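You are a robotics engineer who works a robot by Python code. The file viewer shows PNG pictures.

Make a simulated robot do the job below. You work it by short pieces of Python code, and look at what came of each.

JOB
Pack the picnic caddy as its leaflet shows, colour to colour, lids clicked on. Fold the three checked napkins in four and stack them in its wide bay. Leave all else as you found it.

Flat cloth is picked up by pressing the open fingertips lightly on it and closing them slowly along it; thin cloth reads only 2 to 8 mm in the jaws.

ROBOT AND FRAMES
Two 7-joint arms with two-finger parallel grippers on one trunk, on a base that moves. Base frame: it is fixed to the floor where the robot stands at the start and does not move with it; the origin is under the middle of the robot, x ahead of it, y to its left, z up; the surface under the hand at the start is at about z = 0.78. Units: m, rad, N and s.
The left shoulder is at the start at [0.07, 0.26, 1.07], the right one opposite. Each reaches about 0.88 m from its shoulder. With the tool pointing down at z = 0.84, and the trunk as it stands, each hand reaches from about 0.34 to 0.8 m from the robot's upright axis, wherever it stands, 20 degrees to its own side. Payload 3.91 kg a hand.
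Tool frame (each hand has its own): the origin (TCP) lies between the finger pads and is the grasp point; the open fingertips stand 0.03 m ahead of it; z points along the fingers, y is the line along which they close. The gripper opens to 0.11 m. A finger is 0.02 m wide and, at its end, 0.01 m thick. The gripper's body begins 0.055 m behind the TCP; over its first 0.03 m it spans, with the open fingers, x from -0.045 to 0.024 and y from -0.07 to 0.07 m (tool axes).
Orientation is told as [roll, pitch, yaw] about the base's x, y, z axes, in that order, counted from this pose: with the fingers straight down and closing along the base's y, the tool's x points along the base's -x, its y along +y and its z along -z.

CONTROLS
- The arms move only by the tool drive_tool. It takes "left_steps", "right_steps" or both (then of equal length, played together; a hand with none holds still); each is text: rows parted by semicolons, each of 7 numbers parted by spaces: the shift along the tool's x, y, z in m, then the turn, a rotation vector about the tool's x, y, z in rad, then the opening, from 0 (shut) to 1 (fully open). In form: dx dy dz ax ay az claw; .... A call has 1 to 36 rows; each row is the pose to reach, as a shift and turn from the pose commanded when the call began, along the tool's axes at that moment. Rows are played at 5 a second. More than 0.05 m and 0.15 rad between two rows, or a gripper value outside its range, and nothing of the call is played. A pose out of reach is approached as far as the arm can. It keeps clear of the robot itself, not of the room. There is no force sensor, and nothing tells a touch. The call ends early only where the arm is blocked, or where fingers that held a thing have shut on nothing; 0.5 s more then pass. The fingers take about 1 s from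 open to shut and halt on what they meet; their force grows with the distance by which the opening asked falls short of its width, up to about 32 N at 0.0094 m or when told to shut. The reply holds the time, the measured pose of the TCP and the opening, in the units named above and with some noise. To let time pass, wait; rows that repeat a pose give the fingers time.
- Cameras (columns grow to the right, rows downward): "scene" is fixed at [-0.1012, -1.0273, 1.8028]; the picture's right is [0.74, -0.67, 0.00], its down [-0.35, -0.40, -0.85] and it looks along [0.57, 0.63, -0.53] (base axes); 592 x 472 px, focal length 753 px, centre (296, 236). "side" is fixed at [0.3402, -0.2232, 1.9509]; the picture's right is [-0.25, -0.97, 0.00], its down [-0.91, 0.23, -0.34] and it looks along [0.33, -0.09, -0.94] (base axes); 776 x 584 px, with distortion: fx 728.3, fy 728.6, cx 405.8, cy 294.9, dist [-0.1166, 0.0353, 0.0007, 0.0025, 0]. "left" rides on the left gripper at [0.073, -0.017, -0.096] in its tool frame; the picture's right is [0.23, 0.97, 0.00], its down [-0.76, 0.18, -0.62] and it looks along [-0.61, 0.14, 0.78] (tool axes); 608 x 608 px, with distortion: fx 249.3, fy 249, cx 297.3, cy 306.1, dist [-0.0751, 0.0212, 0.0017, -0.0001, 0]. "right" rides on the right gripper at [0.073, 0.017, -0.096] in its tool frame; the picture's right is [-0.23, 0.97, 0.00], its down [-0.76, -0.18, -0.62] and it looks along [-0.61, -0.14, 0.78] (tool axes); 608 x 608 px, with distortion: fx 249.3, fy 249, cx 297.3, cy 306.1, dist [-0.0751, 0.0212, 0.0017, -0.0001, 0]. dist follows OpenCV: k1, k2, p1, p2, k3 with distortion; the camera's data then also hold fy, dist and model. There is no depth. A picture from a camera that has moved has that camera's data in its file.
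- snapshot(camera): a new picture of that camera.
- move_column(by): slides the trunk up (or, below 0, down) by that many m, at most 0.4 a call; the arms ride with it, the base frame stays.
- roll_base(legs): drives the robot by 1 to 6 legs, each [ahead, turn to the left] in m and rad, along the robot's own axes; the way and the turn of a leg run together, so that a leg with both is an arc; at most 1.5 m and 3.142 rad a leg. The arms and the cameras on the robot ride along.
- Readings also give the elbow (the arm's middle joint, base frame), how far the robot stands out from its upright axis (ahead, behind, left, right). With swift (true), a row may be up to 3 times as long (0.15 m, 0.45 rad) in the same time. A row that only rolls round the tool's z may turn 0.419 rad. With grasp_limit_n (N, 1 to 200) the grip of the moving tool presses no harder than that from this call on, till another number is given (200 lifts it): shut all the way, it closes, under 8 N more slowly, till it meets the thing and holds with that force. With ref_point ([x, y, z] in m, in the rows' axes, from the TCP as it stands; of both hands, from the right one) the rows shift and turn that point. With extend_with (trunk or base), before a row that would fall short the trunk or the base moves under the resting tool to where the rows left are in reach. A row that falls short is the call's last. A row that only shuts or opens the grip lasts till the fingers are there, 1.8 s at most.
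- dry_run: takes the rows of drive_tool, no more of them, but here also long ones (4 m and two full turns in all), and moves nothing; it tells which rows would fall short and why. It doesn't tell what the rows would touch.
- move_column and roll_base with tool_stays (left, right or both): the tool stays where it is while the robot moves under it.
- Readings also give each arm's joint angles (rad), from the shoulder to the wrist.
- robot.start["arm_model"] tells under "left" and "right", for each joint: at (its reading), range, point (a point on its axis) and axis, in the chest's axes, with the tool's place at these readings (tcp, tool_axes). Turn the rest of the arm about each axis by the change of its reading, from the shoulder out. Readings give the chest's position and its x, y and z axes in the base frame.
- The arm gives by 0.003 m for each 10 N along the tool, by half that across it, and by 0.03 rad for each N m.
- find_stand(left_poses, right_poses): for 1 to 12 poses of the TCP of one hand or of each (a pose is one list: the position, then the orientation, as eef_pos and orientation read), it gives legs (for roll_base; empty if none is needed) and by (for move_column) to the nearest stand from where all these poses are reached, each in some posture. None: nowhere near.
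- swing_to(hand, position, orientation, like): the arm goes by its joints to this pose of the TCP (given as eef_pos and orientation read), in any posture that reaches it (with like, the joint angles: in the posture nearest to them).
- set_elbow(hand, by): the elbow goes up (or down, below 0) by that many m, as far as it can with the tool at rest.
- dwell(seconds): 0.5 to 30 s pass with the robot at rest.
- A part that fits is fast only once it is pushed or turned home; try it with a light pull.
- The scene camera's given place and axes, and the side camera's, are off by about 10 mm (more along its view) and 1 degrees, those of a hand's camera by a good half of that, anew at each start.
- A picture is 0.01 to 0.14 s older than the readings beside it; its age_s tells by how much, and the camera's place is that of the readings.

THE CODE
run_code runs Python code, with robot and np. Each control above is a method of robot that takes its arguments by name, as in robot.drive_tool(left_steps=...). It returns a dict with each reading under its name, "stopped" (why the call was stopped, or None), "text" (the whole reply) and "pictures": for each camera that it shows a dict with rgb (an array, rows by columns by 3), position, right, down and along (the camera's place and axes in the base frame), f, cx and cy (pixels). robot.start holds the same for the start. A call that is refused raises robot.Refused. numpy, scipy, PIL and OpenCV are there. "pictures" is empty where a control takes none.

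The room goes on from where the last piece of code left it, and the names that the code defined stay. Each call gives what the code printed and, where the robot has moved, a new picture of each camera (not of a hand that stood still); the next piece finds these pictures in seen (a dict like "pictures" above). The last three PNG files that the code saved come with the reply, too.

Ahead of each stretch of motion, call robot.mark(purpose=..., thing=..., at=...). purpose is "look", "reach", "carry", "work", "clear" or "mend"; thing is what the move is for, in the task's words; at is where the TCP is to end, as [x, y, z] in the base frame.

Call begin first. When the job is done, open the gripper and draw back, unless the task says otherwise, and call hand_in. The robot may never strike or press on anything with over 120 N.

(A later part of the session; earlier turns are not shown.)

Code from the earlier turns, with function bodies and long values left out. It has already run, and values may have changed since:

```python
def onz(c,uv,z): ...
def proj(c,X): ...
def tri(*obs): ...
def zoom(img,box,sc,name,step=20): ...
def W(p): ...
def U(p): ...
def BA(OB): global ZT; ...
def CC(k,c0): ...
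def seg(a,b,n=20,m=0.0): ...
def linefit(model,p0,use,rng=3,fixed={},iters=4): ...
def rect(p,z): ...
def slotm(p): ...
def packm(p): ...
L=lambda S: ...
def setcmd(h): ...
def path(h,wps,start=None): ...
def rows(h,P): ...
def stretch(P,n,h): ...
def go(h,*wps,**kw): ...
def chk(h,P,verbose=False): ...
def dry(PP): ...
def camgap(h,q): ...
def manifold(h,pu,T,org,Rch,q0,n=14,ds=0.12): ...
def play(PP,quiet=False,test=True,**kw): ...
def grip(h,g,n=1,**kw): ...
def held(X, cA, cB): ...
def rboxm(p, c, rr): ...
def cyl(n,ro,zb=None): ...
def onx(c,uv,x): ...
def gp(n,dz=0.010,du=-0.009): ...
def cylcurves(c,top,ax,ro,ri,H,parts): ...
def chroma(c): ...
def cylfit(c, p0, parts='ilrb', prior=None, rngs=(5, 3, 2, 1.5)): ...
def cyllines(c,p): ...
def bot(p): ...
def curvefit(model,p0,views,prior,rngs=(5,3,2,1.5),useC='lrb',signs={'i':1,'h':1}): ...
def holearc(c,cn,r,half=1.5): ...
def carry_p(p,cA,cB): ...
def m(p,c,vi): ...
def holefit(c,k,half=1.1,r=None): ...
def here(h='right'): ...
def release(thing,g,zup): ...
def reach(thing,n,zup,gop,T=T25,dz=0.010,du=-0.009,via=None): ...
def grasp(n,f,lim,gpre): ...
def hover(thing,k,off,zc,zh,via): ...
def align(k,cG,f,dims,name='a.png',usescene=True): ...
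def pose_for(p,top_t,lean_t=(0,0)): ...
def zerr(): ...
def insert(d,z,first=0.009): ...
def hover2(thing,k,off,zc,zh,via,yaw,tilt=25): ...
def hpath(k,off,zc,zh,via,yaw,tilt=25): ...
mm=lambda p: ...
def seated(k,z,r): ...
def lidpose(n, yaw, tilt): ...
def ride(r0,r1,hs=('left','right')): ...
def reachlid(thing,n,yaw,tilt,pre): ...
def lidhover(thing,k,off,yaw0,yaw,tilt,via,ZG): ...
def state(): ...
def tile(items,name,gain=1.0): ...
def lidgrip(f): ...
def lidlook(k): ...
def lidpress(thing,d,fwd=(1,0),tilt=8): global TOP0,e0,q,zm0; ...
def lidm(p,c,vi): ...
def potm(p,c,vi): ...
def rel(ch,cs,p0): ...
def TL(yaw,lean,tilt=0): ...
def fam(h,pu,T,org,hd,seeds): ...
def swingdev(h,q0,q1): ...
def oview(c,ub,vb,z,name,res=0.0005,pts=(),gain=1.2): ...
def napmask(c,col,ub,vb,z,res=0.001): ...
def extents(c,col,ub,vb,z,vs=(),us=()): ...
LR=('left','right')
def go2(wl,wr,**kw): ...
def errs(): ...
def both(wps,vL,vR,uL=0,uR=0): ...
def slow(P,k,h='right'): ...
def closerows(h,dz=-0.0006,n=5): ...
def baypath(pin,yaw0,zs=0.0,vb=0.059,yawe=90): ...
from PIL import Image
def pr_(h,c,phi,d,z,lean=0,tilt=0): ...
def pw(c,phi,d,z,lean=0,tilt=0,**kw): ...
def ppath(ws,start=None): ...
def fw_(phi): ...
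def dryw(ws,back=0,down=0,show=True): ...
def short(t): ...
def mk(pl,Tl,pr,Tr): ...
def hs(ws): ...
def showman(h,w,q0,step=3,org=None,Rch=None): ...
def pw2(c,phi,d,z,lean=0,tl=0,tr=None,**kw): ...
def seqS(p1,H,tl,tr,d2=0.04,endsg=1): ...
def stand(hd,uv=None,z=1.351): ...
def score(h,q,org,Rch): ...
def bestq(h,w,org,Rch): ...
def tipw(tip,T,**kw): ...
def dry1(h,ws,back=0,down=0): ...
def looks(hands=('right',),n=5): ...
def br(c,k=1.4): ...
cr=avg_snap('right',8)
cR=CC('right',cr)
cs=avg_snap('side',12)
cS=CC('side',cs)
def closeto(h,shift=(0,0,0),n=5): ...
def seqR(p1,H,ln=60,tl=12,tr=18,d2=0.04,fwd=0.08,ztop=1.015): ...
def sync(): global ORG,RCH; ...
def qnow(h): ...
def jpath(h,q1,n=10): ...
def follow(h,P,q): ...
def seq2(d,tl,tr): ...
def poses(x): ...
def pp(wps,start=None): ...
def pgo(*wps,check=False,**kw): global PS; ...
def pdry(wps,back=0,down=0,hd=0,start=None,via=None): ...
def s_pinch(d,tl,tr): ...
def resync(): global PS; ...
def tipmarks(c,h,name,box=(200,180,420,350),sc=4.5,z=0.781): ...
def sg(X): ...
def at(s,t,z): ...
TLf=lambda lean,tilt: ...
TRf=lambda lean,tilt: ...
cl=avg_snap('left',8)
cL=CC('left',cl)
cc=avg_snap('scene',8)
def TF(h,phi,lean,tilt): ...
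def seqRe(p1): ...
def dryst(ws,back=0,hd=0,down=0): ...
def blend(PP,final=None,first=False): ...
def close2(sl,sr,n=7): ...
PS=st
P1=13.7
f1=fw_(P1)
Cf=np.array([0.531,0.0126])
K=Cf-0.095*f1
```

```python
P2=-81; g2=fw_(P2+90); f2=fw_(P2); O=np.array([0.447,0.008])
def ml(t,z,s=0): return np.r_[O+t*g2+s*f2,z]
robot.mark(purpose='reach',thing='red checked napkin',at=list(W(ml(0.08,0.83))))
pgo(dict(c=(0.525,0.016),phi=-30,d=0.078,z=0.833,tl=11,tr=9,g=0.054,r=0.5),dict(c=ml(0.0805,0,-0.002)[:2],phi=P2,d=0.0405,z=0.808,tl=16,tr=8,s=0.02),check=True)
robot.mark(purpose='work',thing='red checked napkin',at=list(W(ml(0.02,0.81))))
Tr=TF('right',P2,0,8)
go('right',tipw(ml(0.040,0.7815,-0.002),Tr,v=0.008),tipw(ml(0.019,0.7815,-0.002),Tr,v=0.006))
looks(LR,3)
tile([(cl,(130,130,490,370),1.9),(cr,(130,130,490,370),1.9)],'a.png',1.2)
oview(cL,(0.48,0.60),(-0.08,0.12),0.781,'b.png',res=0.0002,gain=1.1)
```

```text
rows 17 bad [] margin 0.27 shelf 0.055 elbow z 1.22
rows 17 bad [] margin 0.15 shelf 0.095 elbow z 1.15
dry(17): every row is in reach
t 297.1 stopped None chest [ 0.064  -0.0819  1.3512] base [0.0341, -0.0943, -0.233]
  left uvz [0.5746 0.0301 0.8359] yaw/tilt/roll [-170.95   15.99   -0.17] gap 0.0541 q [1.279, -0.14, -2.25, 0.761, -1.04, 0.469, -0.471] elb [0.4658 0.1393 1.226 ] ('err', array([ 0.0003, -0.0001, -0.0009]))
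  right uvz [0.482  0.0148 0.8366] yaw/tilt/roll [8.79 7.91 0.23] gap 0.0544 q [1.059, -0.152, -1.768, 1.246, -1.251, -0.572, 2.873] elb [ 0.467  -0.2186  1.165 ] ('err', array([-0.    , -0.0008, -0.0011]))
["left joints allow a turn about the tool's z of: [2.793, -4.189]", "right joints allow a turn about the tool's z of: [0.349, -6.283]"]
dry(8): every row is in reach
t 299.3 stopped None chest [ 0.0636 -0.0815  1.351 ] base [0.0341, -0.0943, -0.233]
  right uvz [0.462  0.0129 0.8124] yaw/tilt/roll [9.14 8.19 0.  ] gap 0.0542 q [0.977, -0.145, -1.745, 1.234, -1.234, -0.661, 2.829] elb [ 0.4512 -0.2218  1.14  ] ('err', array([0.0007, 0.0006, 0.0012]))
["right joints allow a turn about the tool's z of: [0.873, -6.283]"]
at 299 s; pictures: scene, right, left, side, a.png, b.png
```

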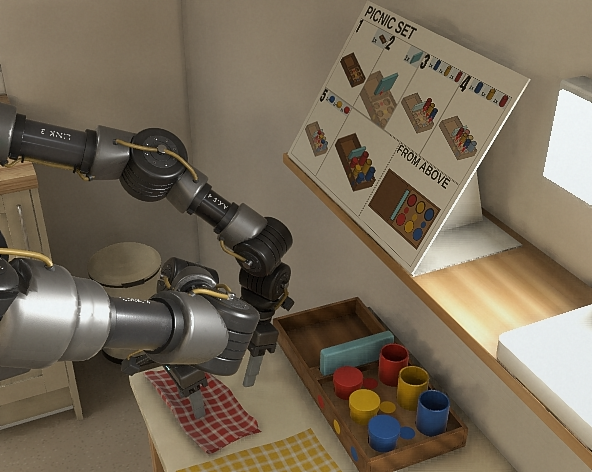

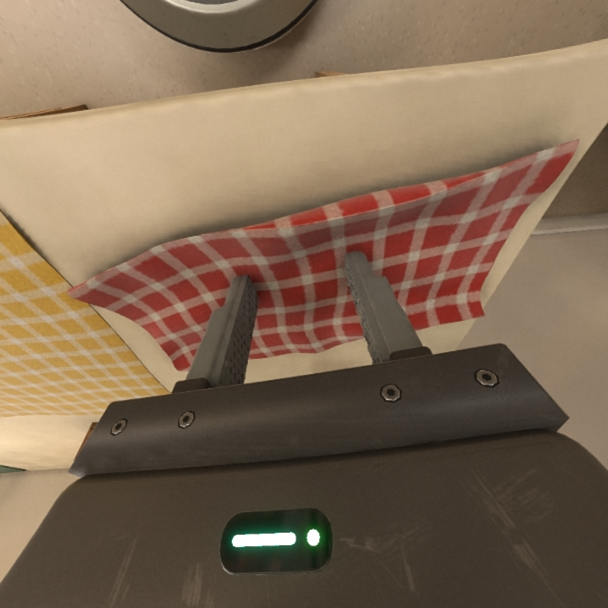

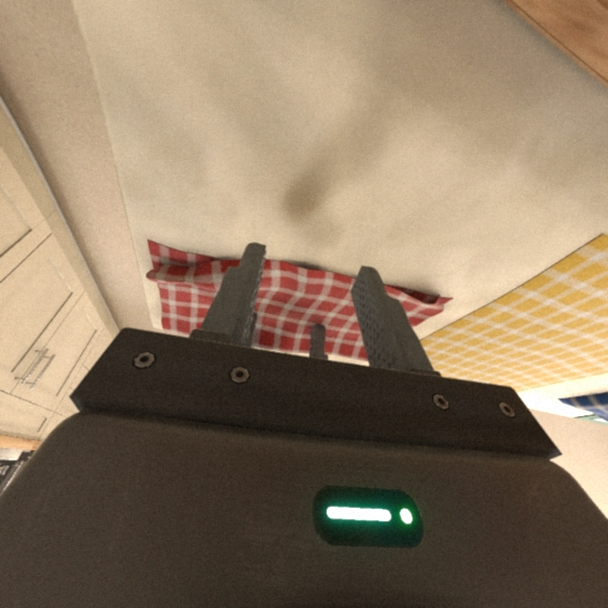

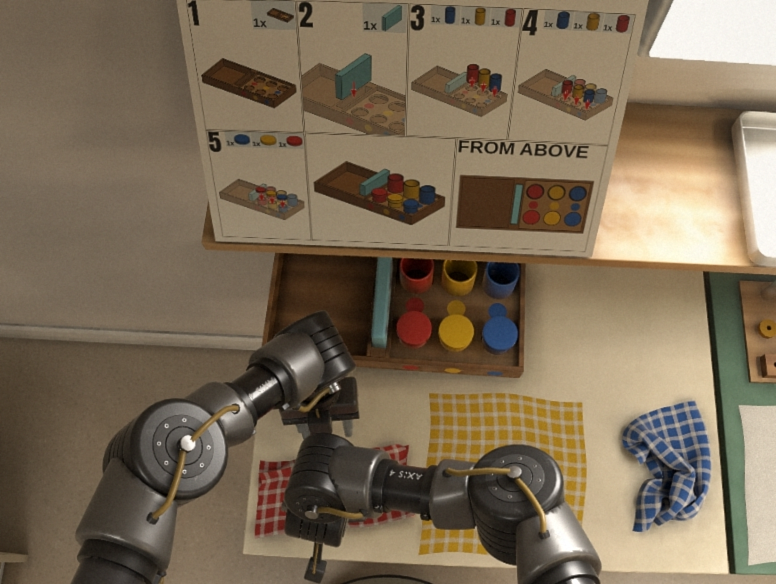

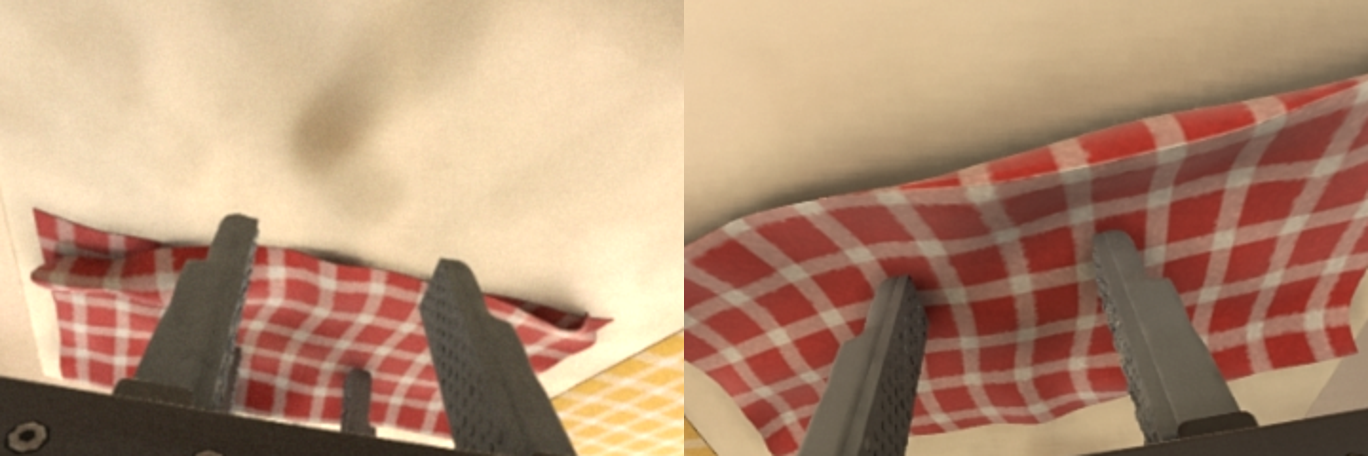

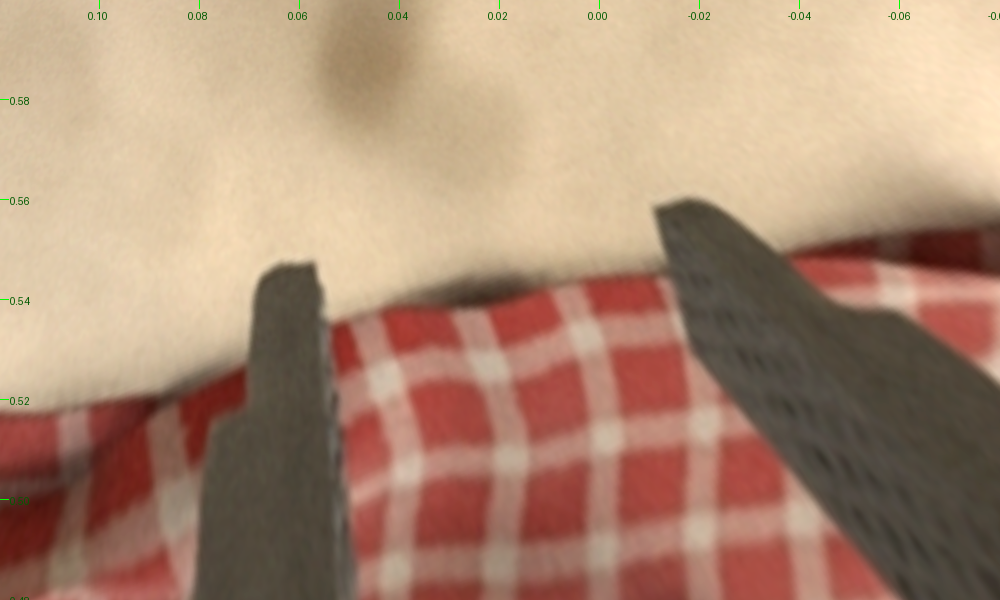

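```python
for a in [(148,239.5),(453,297.5)]: print('bottom corner',U(onz(cL,np.array(a,float),0.7805)).round(4))
for a in [(580,140),(68,291),(287,222)]: print('crease',[U(onz(cR,np.array(a,float),z)).round(4) for z in (0.783,0.79)])
resync(); PS['g']=0.054
O=np.array([0.427,0.0055])
def pinchM(tl,tr): return [dict(c=ml(0.06,0)[:2],d=0.0375,z=0.79,tl=tl,tr=tr,lean=0),dict(z=0.782),dict(g=0),dict(c=ml(0.07,0)[:2],phi=P2+4,z=0.83,r=0.5),dict(c=(0.53,0.025),phi=P2+22,z=0.87,lean=6,r=0.5),dict(c=(0.575,0.045),phi=-25,z=0.905,lean=18,tl=10,tr=10,r=0.5),dict(c=(0.61,0.06),phi=0,z=0.92,lean=30)]
for tl,tr in ((3,15),(5,13),(8,10)):
    print(tl,tr,pdry(pinchM(tl,tr)),'| back',pdry(pinchM(tl,tr),0.03))
```

```text
bottom corner [0.5181 0.1358 0.7805]
bottom corner [ 0.5597 -0.0966  0.7805]
crease [array([0.403 , 0.1354, 0.783 ]), array([0.4011, 0.1279, 0.79  ])]
crease [array([ 0.4604, -0.1267,  0.783 ]), array([ 0.4549, -0.1178,  0.79  ])]
crease [array([0.4306, 0.0105, 0.783 ]), array([0.427 , 0.0108, 0.79  ])]
{'u': 0.5165, 'v': 0.0213, 'phi': -80.9971, 'd': 0.0507, 'z': 0.7949, 'lean': -0.0817, 'tl': 15.4311, 'tr': 8.5013, 'g': 0.054} res 0.0121
3 15 (26/26) OK | back (26/26) OK
5 13 (26/26) OK | back (26/26) OK
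8 10 (27/27) OK | back (27/27) OK
at 299 s; pictures: scene, side
```

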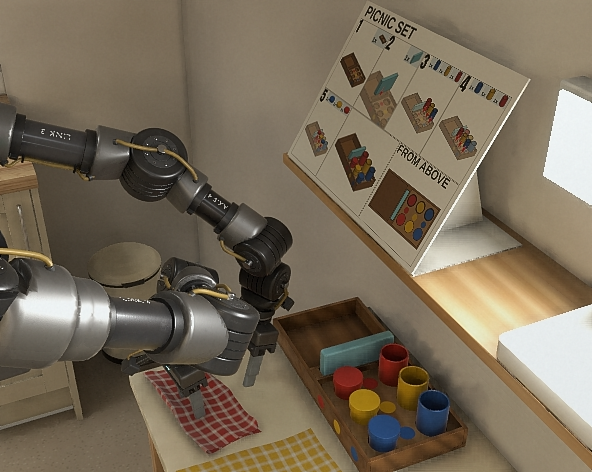

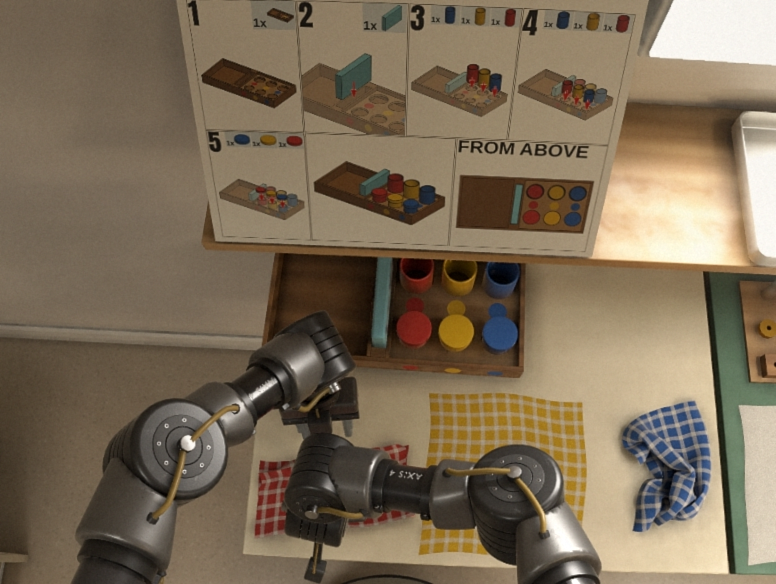

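```python
O=np.array([0.427,0.0068])
robot.mark(purpose='work',thing='red checked napkin',at=list(W(ml(0.058,0.81))))
wl=[tipw(ml(0.100,0.80,0.001),TF('left',P2,0,6),g=0.06,v=0.015,r=0.006),tipw(ml(0.096,0.79,0.001),TF('left',P2,0,2),v=0.008,r=0.003),tipw(ml(0.096,0.7792,0.001),TF('left',P2,0,2),v=0.006)]
wr=[tipw(ml(0.036,0.794),TF('right',P2,0,11),g=0.06,v=0.008,r=0.005),tipw(ml(0.023,0.795),TF('right',P2,0,15),v=0.008,r=0.004),tipw(ml(0.023,0.7817),TF('right',P2,0,15),v=0.006)]
go2(wl,wr)
looks(LR,2); c_before=(cl,cr)
play({h:closerows(h,n=9) for h in LR},test=False)
looks(LR,3)
tile([(c_before[0],(60,150,560,370),1.4),(c_before[1],(60,130,600,370),1.3)],'a.png',1.2)
tile([(cl,(60,150,560,370),1.4),(cr,(60,130,600,370),1.3)],'b.png',1.2)
```

```text
dry(7): every row is in reach
t 301.2 stopped None chest [ 0.0626 -0.0821  1.3513] base [0.0341, -0.0943, -0.233]
  left uvz [0.5224 0.0208 0.8116] yaw/tilt/roll [-170.9     1.72    0.11] gap 0.0588 q [1.255, 0.023, -2.138, 1.285, -0.942, -0.122, -0.199] elb [0.4652 0.1982 1.218 ] ('err', array([-0.0006, -0.0002,  0.0024]))
  right uvz [0.4414 0.0086 0.8128] yaw/tilt/roll [ 8.74 14.61  0.  ] gap 0.0593 q [0.942, -0.136, -1.785, 1.356, -1.253, -0.831, 2.955] elb [ 0.4446 -0.2272  1.128 ] ('err', array([-0.0007, -0.0006,  0.0021]))
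["left joints allow a turn about the tool's z of: [0.698, -3.665]", "right joints allow a turn about the tool's z of: [0.0, -2.967]"]
t 310.0 stopped None chest [ 0.0624 -0.0818  1.351 ] base [0.0341, -0.0943, -0.233]
  left uvz [0.5217 0.0199 0.8119] yaw/tilt/roll [-171.07    1.89    0.11] gap 0.0026 q [1.255, 0.021, -2.136, 1.283, -0.946, -0.117, -0.201] elb [0.4655 0.1972 1.218 ] ('err', array([-0.0013, -0.0011,  0.0033]))
  right uvz [0.4409 0.0091 0.8128] yaw/tilt/roll [ 8.62 14.67  0.11] gap 0.0083 q [0.941, -0.134, -1.782, 1.358, -1.255, -0.836, 2.957] elb [ 0.4446 -0.2272  1.127 ] ('err', array([-0.0011, -0.0001,  0.0027]))
["left joints allow a turn about the tool's z of: [0.524, -3.665]", "right joints allow a turn about the tool's z of: [0.0, -2.967]"]
at 310 s; pictures: scene, right, left, side, a.png, b.png
```

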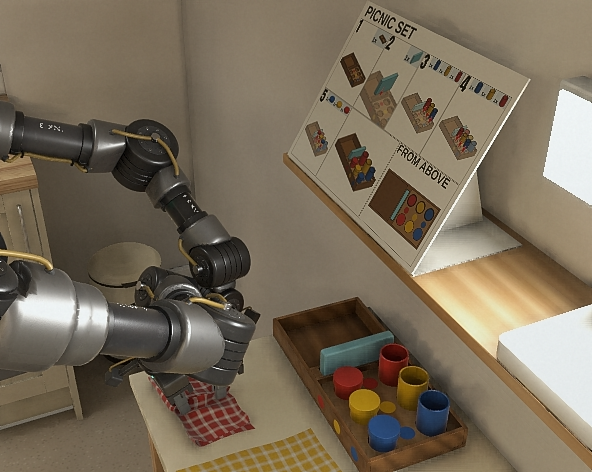

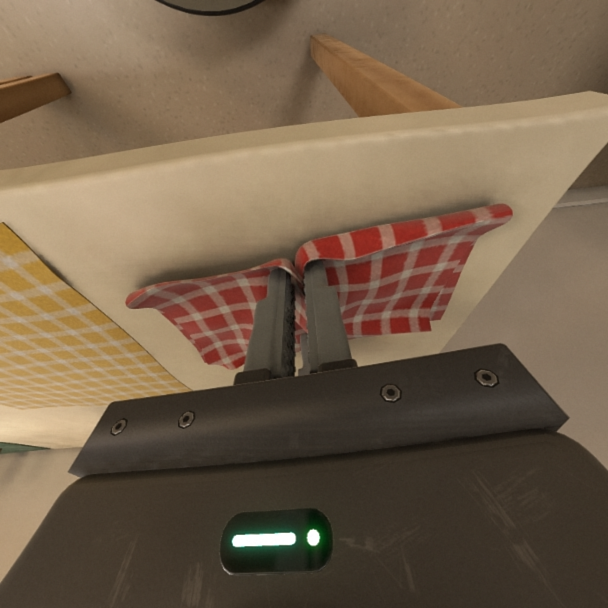

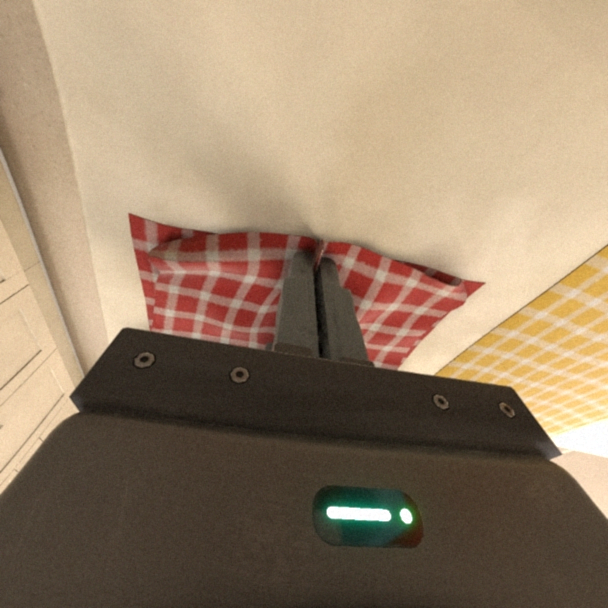

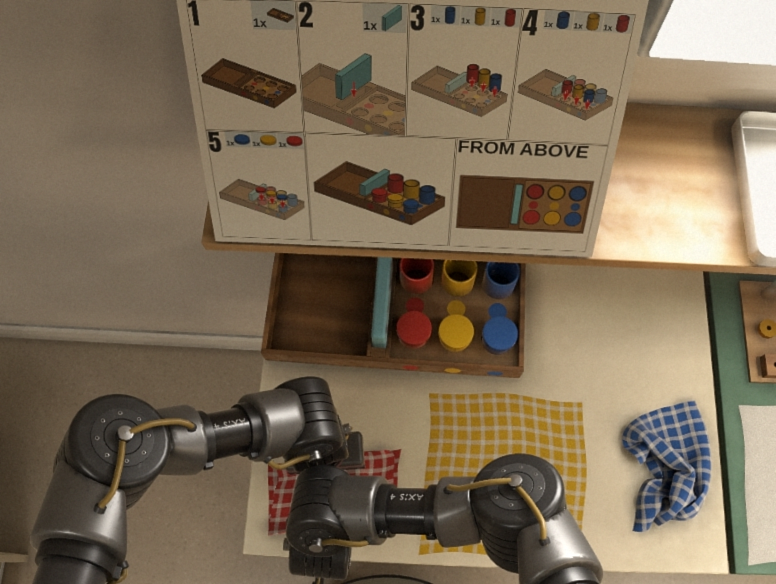

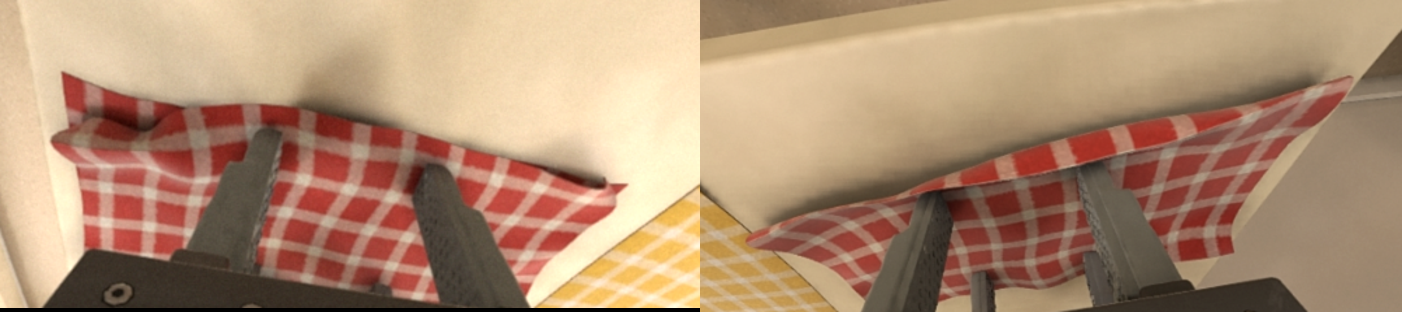

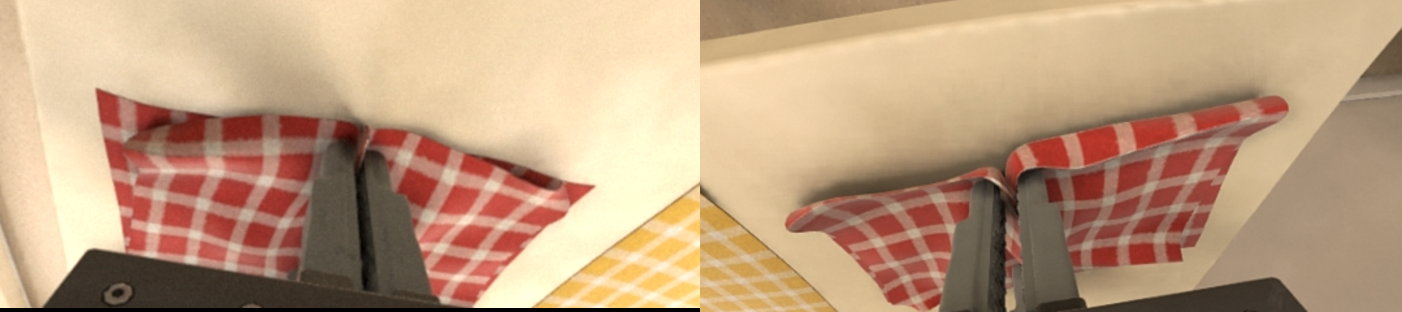

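```python
a=U(onz(cL,np.array((129,213.)),0.7805)); b=U(onz(cL,np.array((486,282.)),0.7805)); print(a,b,np.linalg.norm(a-b))
resync(); PS['g']=0
print(pdry([dict(c=ml(0.075,0)[:2],phi=P2+6,z=0.815,tl=5,tr=13,s=0.008)]))
pgo(dict(c=ml(0.075,0)[:2],phi=P2+6,z=0.815,tl=5,tr=13,s=0.008))
looks(LR,3)
tile([(cl,(130,130,490,370),1.9),(cr,(130,130,490,370),1.9)],'a.png',1.2)
zoom(br(cc,1.5),(145,365,275,455),8,'b.png',10)
```

```text
[0.5153 0.1225 0.7805] [ 0.5522 -0.0849  0.7805] 0.21067579874792136
{'u': 0.4846, 'v': 0.015, 'phi': -81.3756, 'd': 0.0365, 'z': 0.7828, 'lean': -0.0002, 'tl': 1.8957, 'tr': 14.6274, 'g': 0.054} res 0.0009
(5/5) OK
dry(5): every row is in reach
t 311.7 stopped None chest [ 0.064  -0.0818  1.351 ] base [0.0341, -0.0943, -0.233]
  left uvz [0.5393 0.0294 0.8415] yaw/tilt/roll [-164.77    5.21    0.11] gap 0.0024 q [1.302, 0.052, -2.077, 1.269, -1.011, -0.021, -0.141] elb [0.4709 0.2095 1.236 ] ('err', array([ 0.0005,  0.0008, -0.0034]))
  right uvz [0.4598 0.0065 0.8401] yaw/tilt/roll [15.04 13.01 -0.11] gap 0.0029 q [1.009, -0.106, -1.742, 1.41, -1.302, -0.754, 2.869] elb [ 0.4619 -0.2351  1.148 ] ('err', array([ 0.0005, -0.0008, -0.0041]))
["left joints allow a turn about the tool's z of: [1.396, -3.491]", "right joints allow a turn about the tool's z of: [0.349, -2.967]"]
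at 312 s; pictures: scene, right, left, side, a.png, b.png
```

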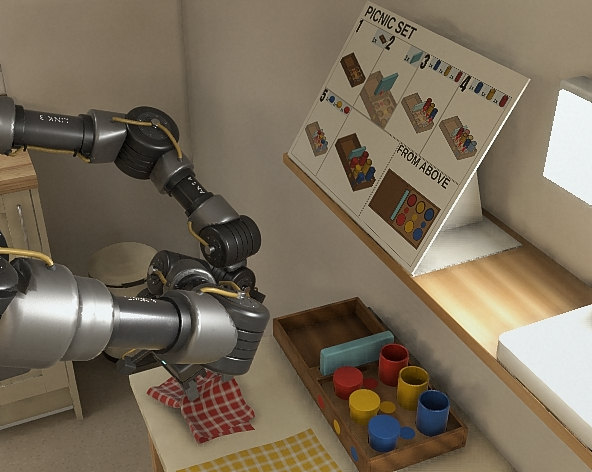

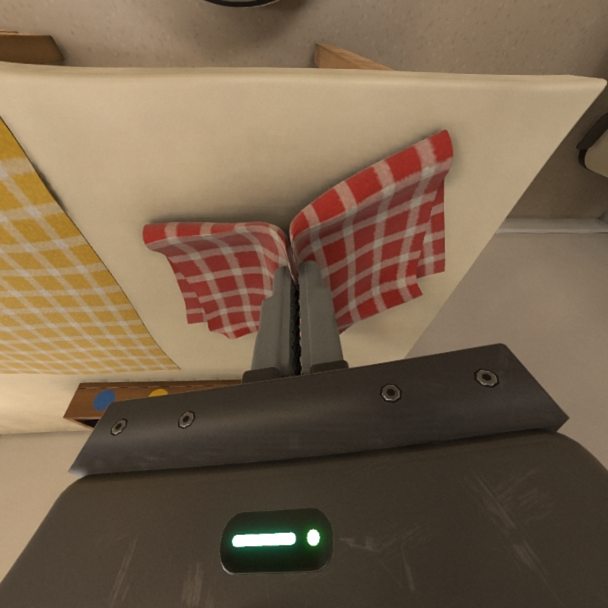

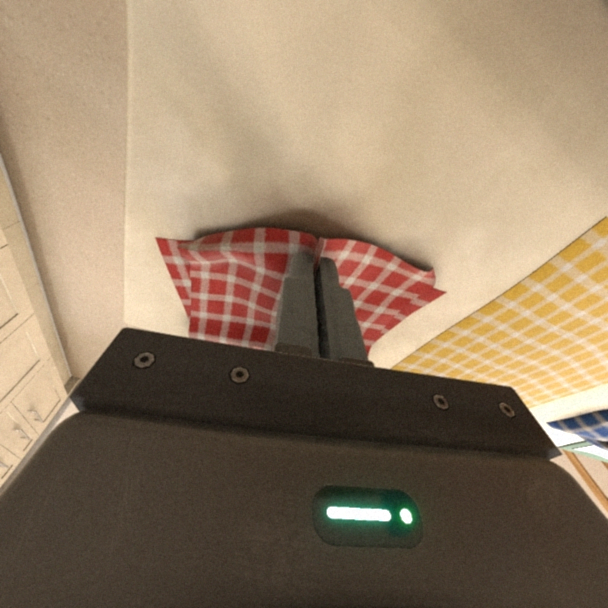

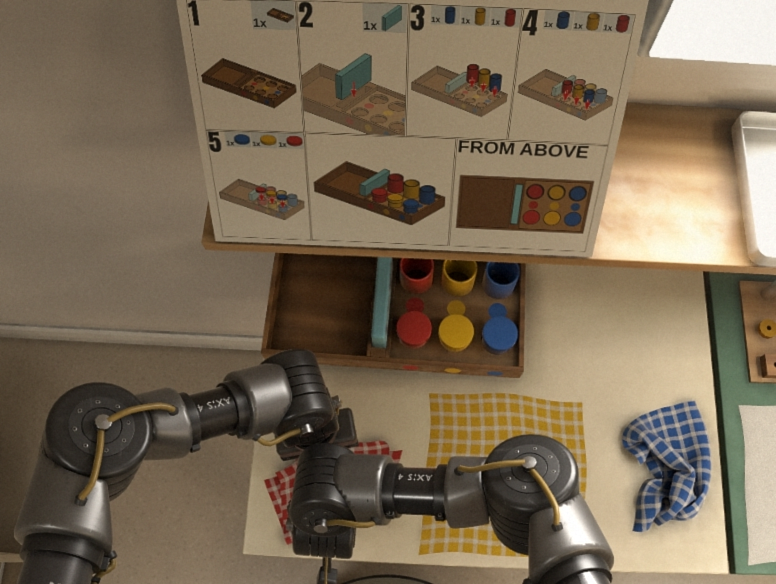

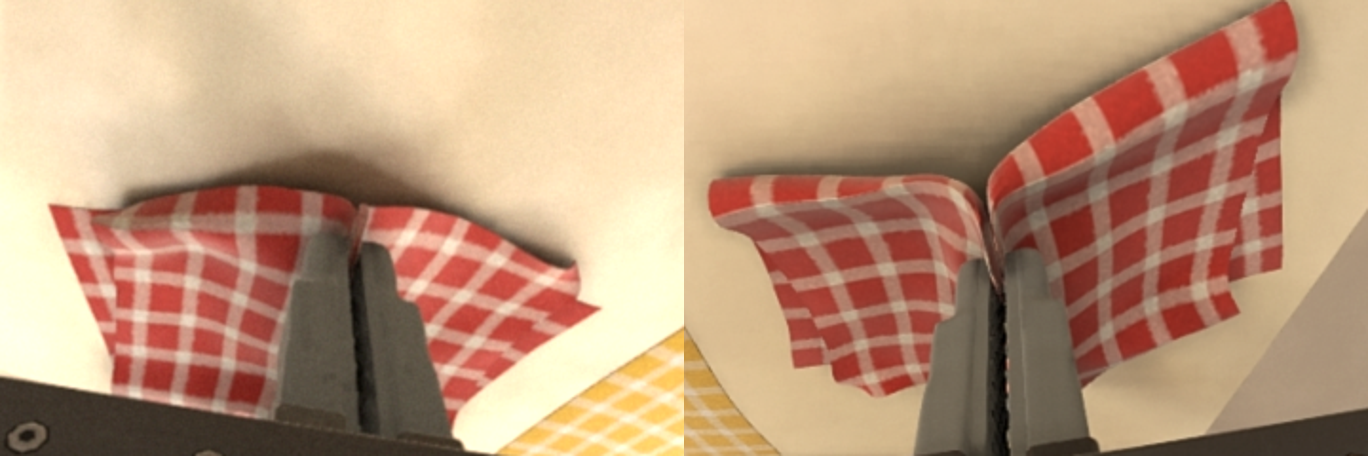

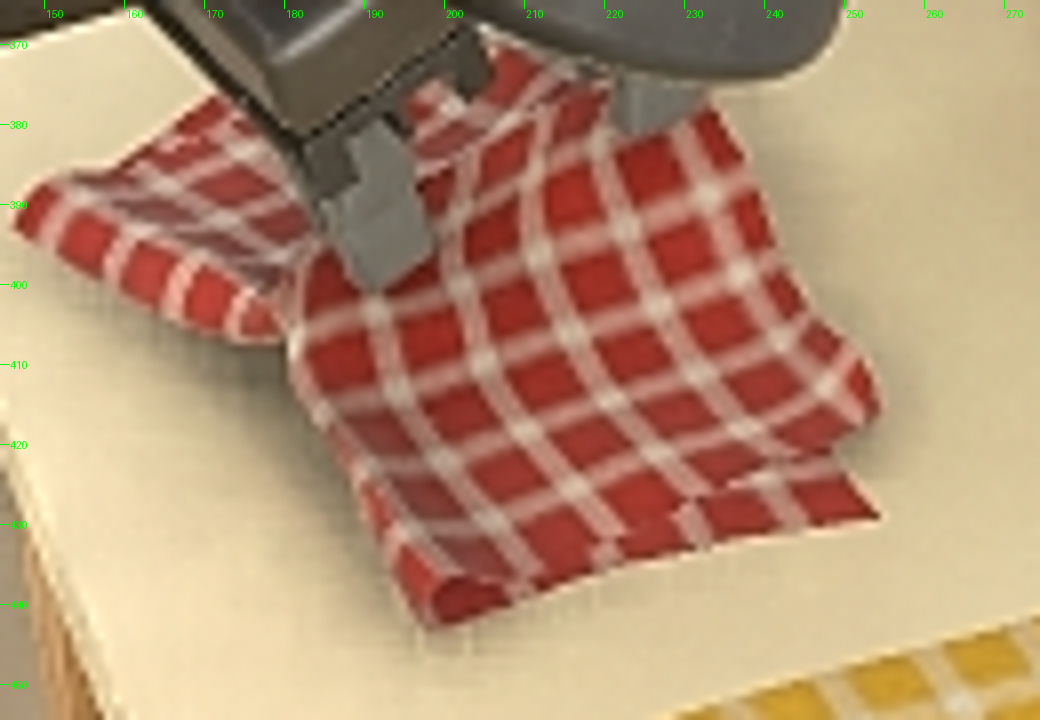

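```python
import inspect
print(PS)
looks(['left','right'],3)
```

```text
{'u': np.float64(0.5010766255446353), 'v': np.float64(0.018532584878017313), 'phi': -75, 'd': np.float64(0.03648342504861039), 'z': 0.815, 'lean': np.float64(-0.00015996311789311663), 'tl': 5, 'tr': 13, 'g': 0}
at 312 s; pictures: none, as the robot has not moved
```

```python
Image.fromarray(cL['rgb'] if 'rgb' in cL else cl['rgb']).resize((1000,1000),Image.BICUBIC).save('l.png')
Image.fromarray(cr['rgb']).resize((1000,1000),Image.BICUBIC).save('r.png')
Image.fromarray(cs['rgb']).save('s.png')
for px in [(155,237),(446,292)]:
    print(U(onz(cL,px,0.7805)))
```

```text
[0.4883 0.1263 0.7805]
[ 0.5498 -0.0866  0.7805]
at 312 s; pictures: l.png, r.png, s.png
```

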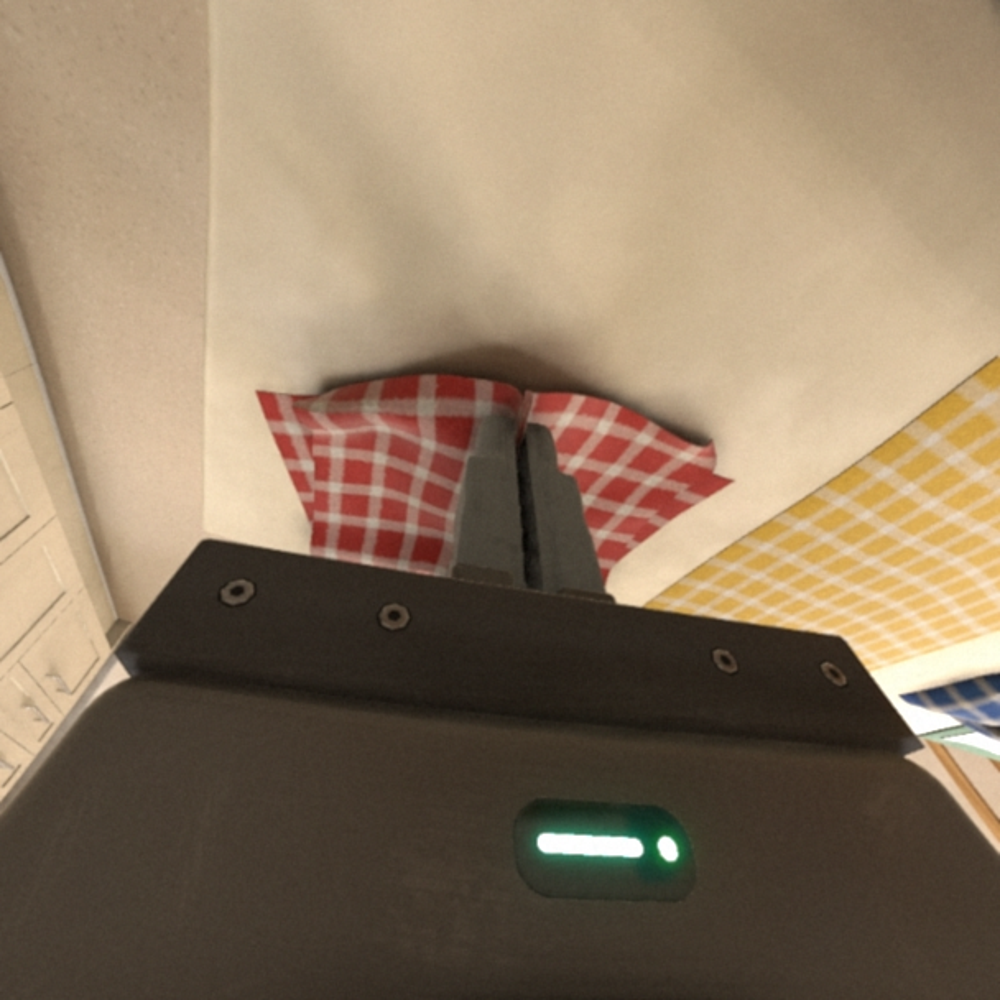

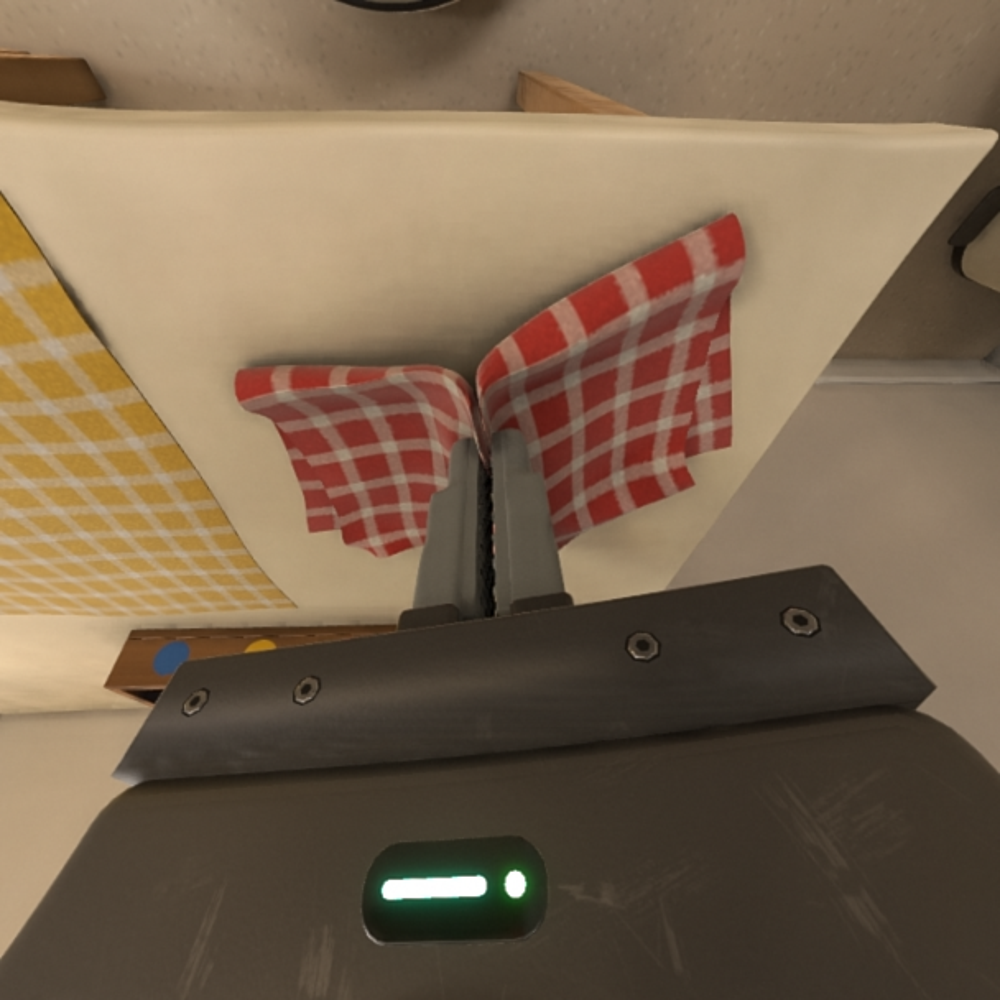

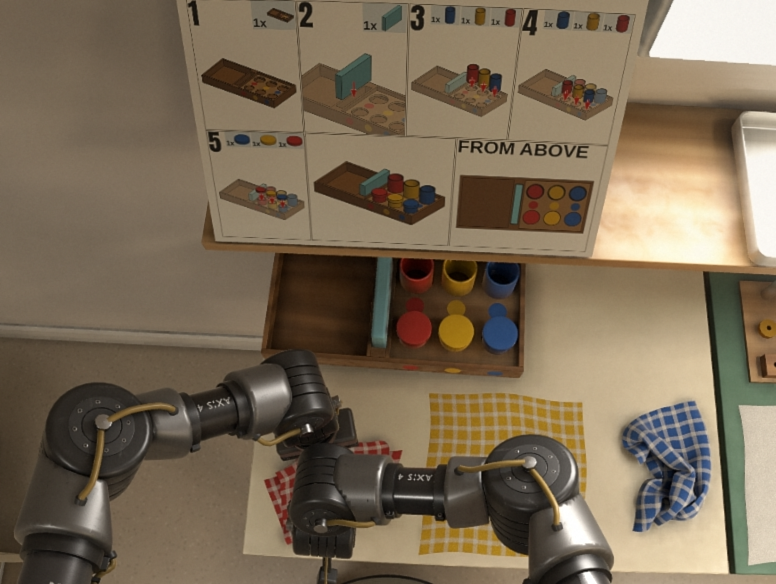

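```python
k=608/1000
for a,b in [((257,391),(732,446)),((733,481),(309,531))]:
    try: 
        r=tri([cL,cR],[np.array(a)*k,np.array(b)*k]); print(r)
    except Exception as e: print(e)
    print(U(onz(cR,np.array(b)*k,0.7805)))
A=np.array([0.4883,0.1263,0.7805]);B=np.array([0.5498,-0.0866,0.7805])
for t in np.linspace(0,1,6):
    print(t,proj(cL,W(A+(B-A)*t))/k)
zoom(cl['rgb'],(140,200,460,340),4,'l.png')
```

```text
float() argument must be a string or a real number, not 'dict'
[0.4904 0.1263 0.7805]
float() argument must be a string or a real number, not 'dict'
[ 0.5509 -0.0875  0.7805]
0.0 [254.8641 389.7158]
0.2 [359.6985 408.2087]
0.4 [462.0502 426.9552]
0.6000000000000001 [559.5826 445.532 ]
0.8 [650.3583 463.4455]
1.0 [733.4922 480.3263]
at 312 s; pictures: l.png
```

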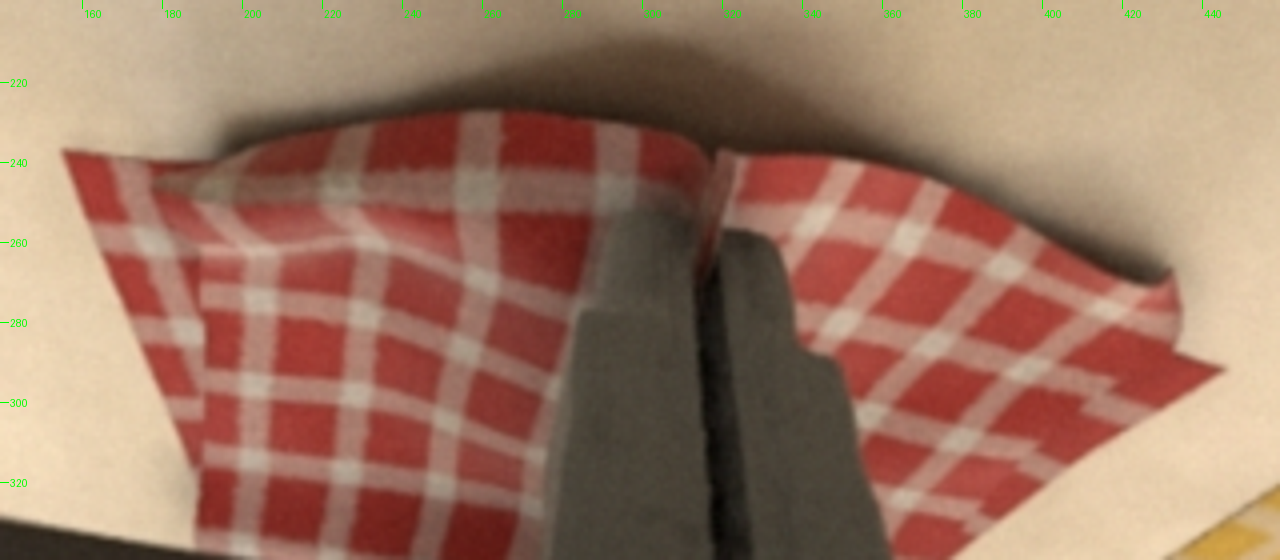

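```python
robot.mark(purpose='work',thing='red checked napkin',at=list(map(float,W([0.503,0.019,0.875]))))
r=pgo(dict(z=0.845,s=0.012))
looks(['left','right'],3)
Image.fromarray(cl['rgb']).crop((100,120,520,420)).resize((1260,900),Image.BICUBIC).save('l.png')
Image.fromarray(cr['rgb']).crop((100,80,520,400)).resize((1260,960),Image.BICUBIC).save('r.png')
```

```text
dry(4): every row is in reach
t 312.9 stopped None chest [ 0.064  -0.0814  1.3507] base [0.0341, -0.0943, -0.233]
  left uvz [0.5395 0.0296 0.8715] yaw/tilt/roll [-164.77    5.1     0.11] gap 0.0024 q [1.356, 0.079, -2.044, 1.356, -1.058, -0.021, -0.094] elb [0.4763 0.2187 1.256 ] ('err', array([ 0.0006,  0.0009, -0.0034]))
  right uvz [0.4596 0.0068 0.8697] yaw/tilt/roll [15.04 13.01 -0.11] gap 0.0029 q [1.084, -0.119, -1.759, 1.494, -1.374, -0.696, 3.002] elb [ 0.4749 -0.2297  1.172 ] ('err', array([ 0.0003, -0.0006, -0.0045]))
["left joints allow a turn about the tool's z of: [1.92, -3.316]", "right joints allow a turn about the tool's z of: [0.0, -2.967]"]
at 313 s; pictures: scene, right, left, side, l.png, r.png
```

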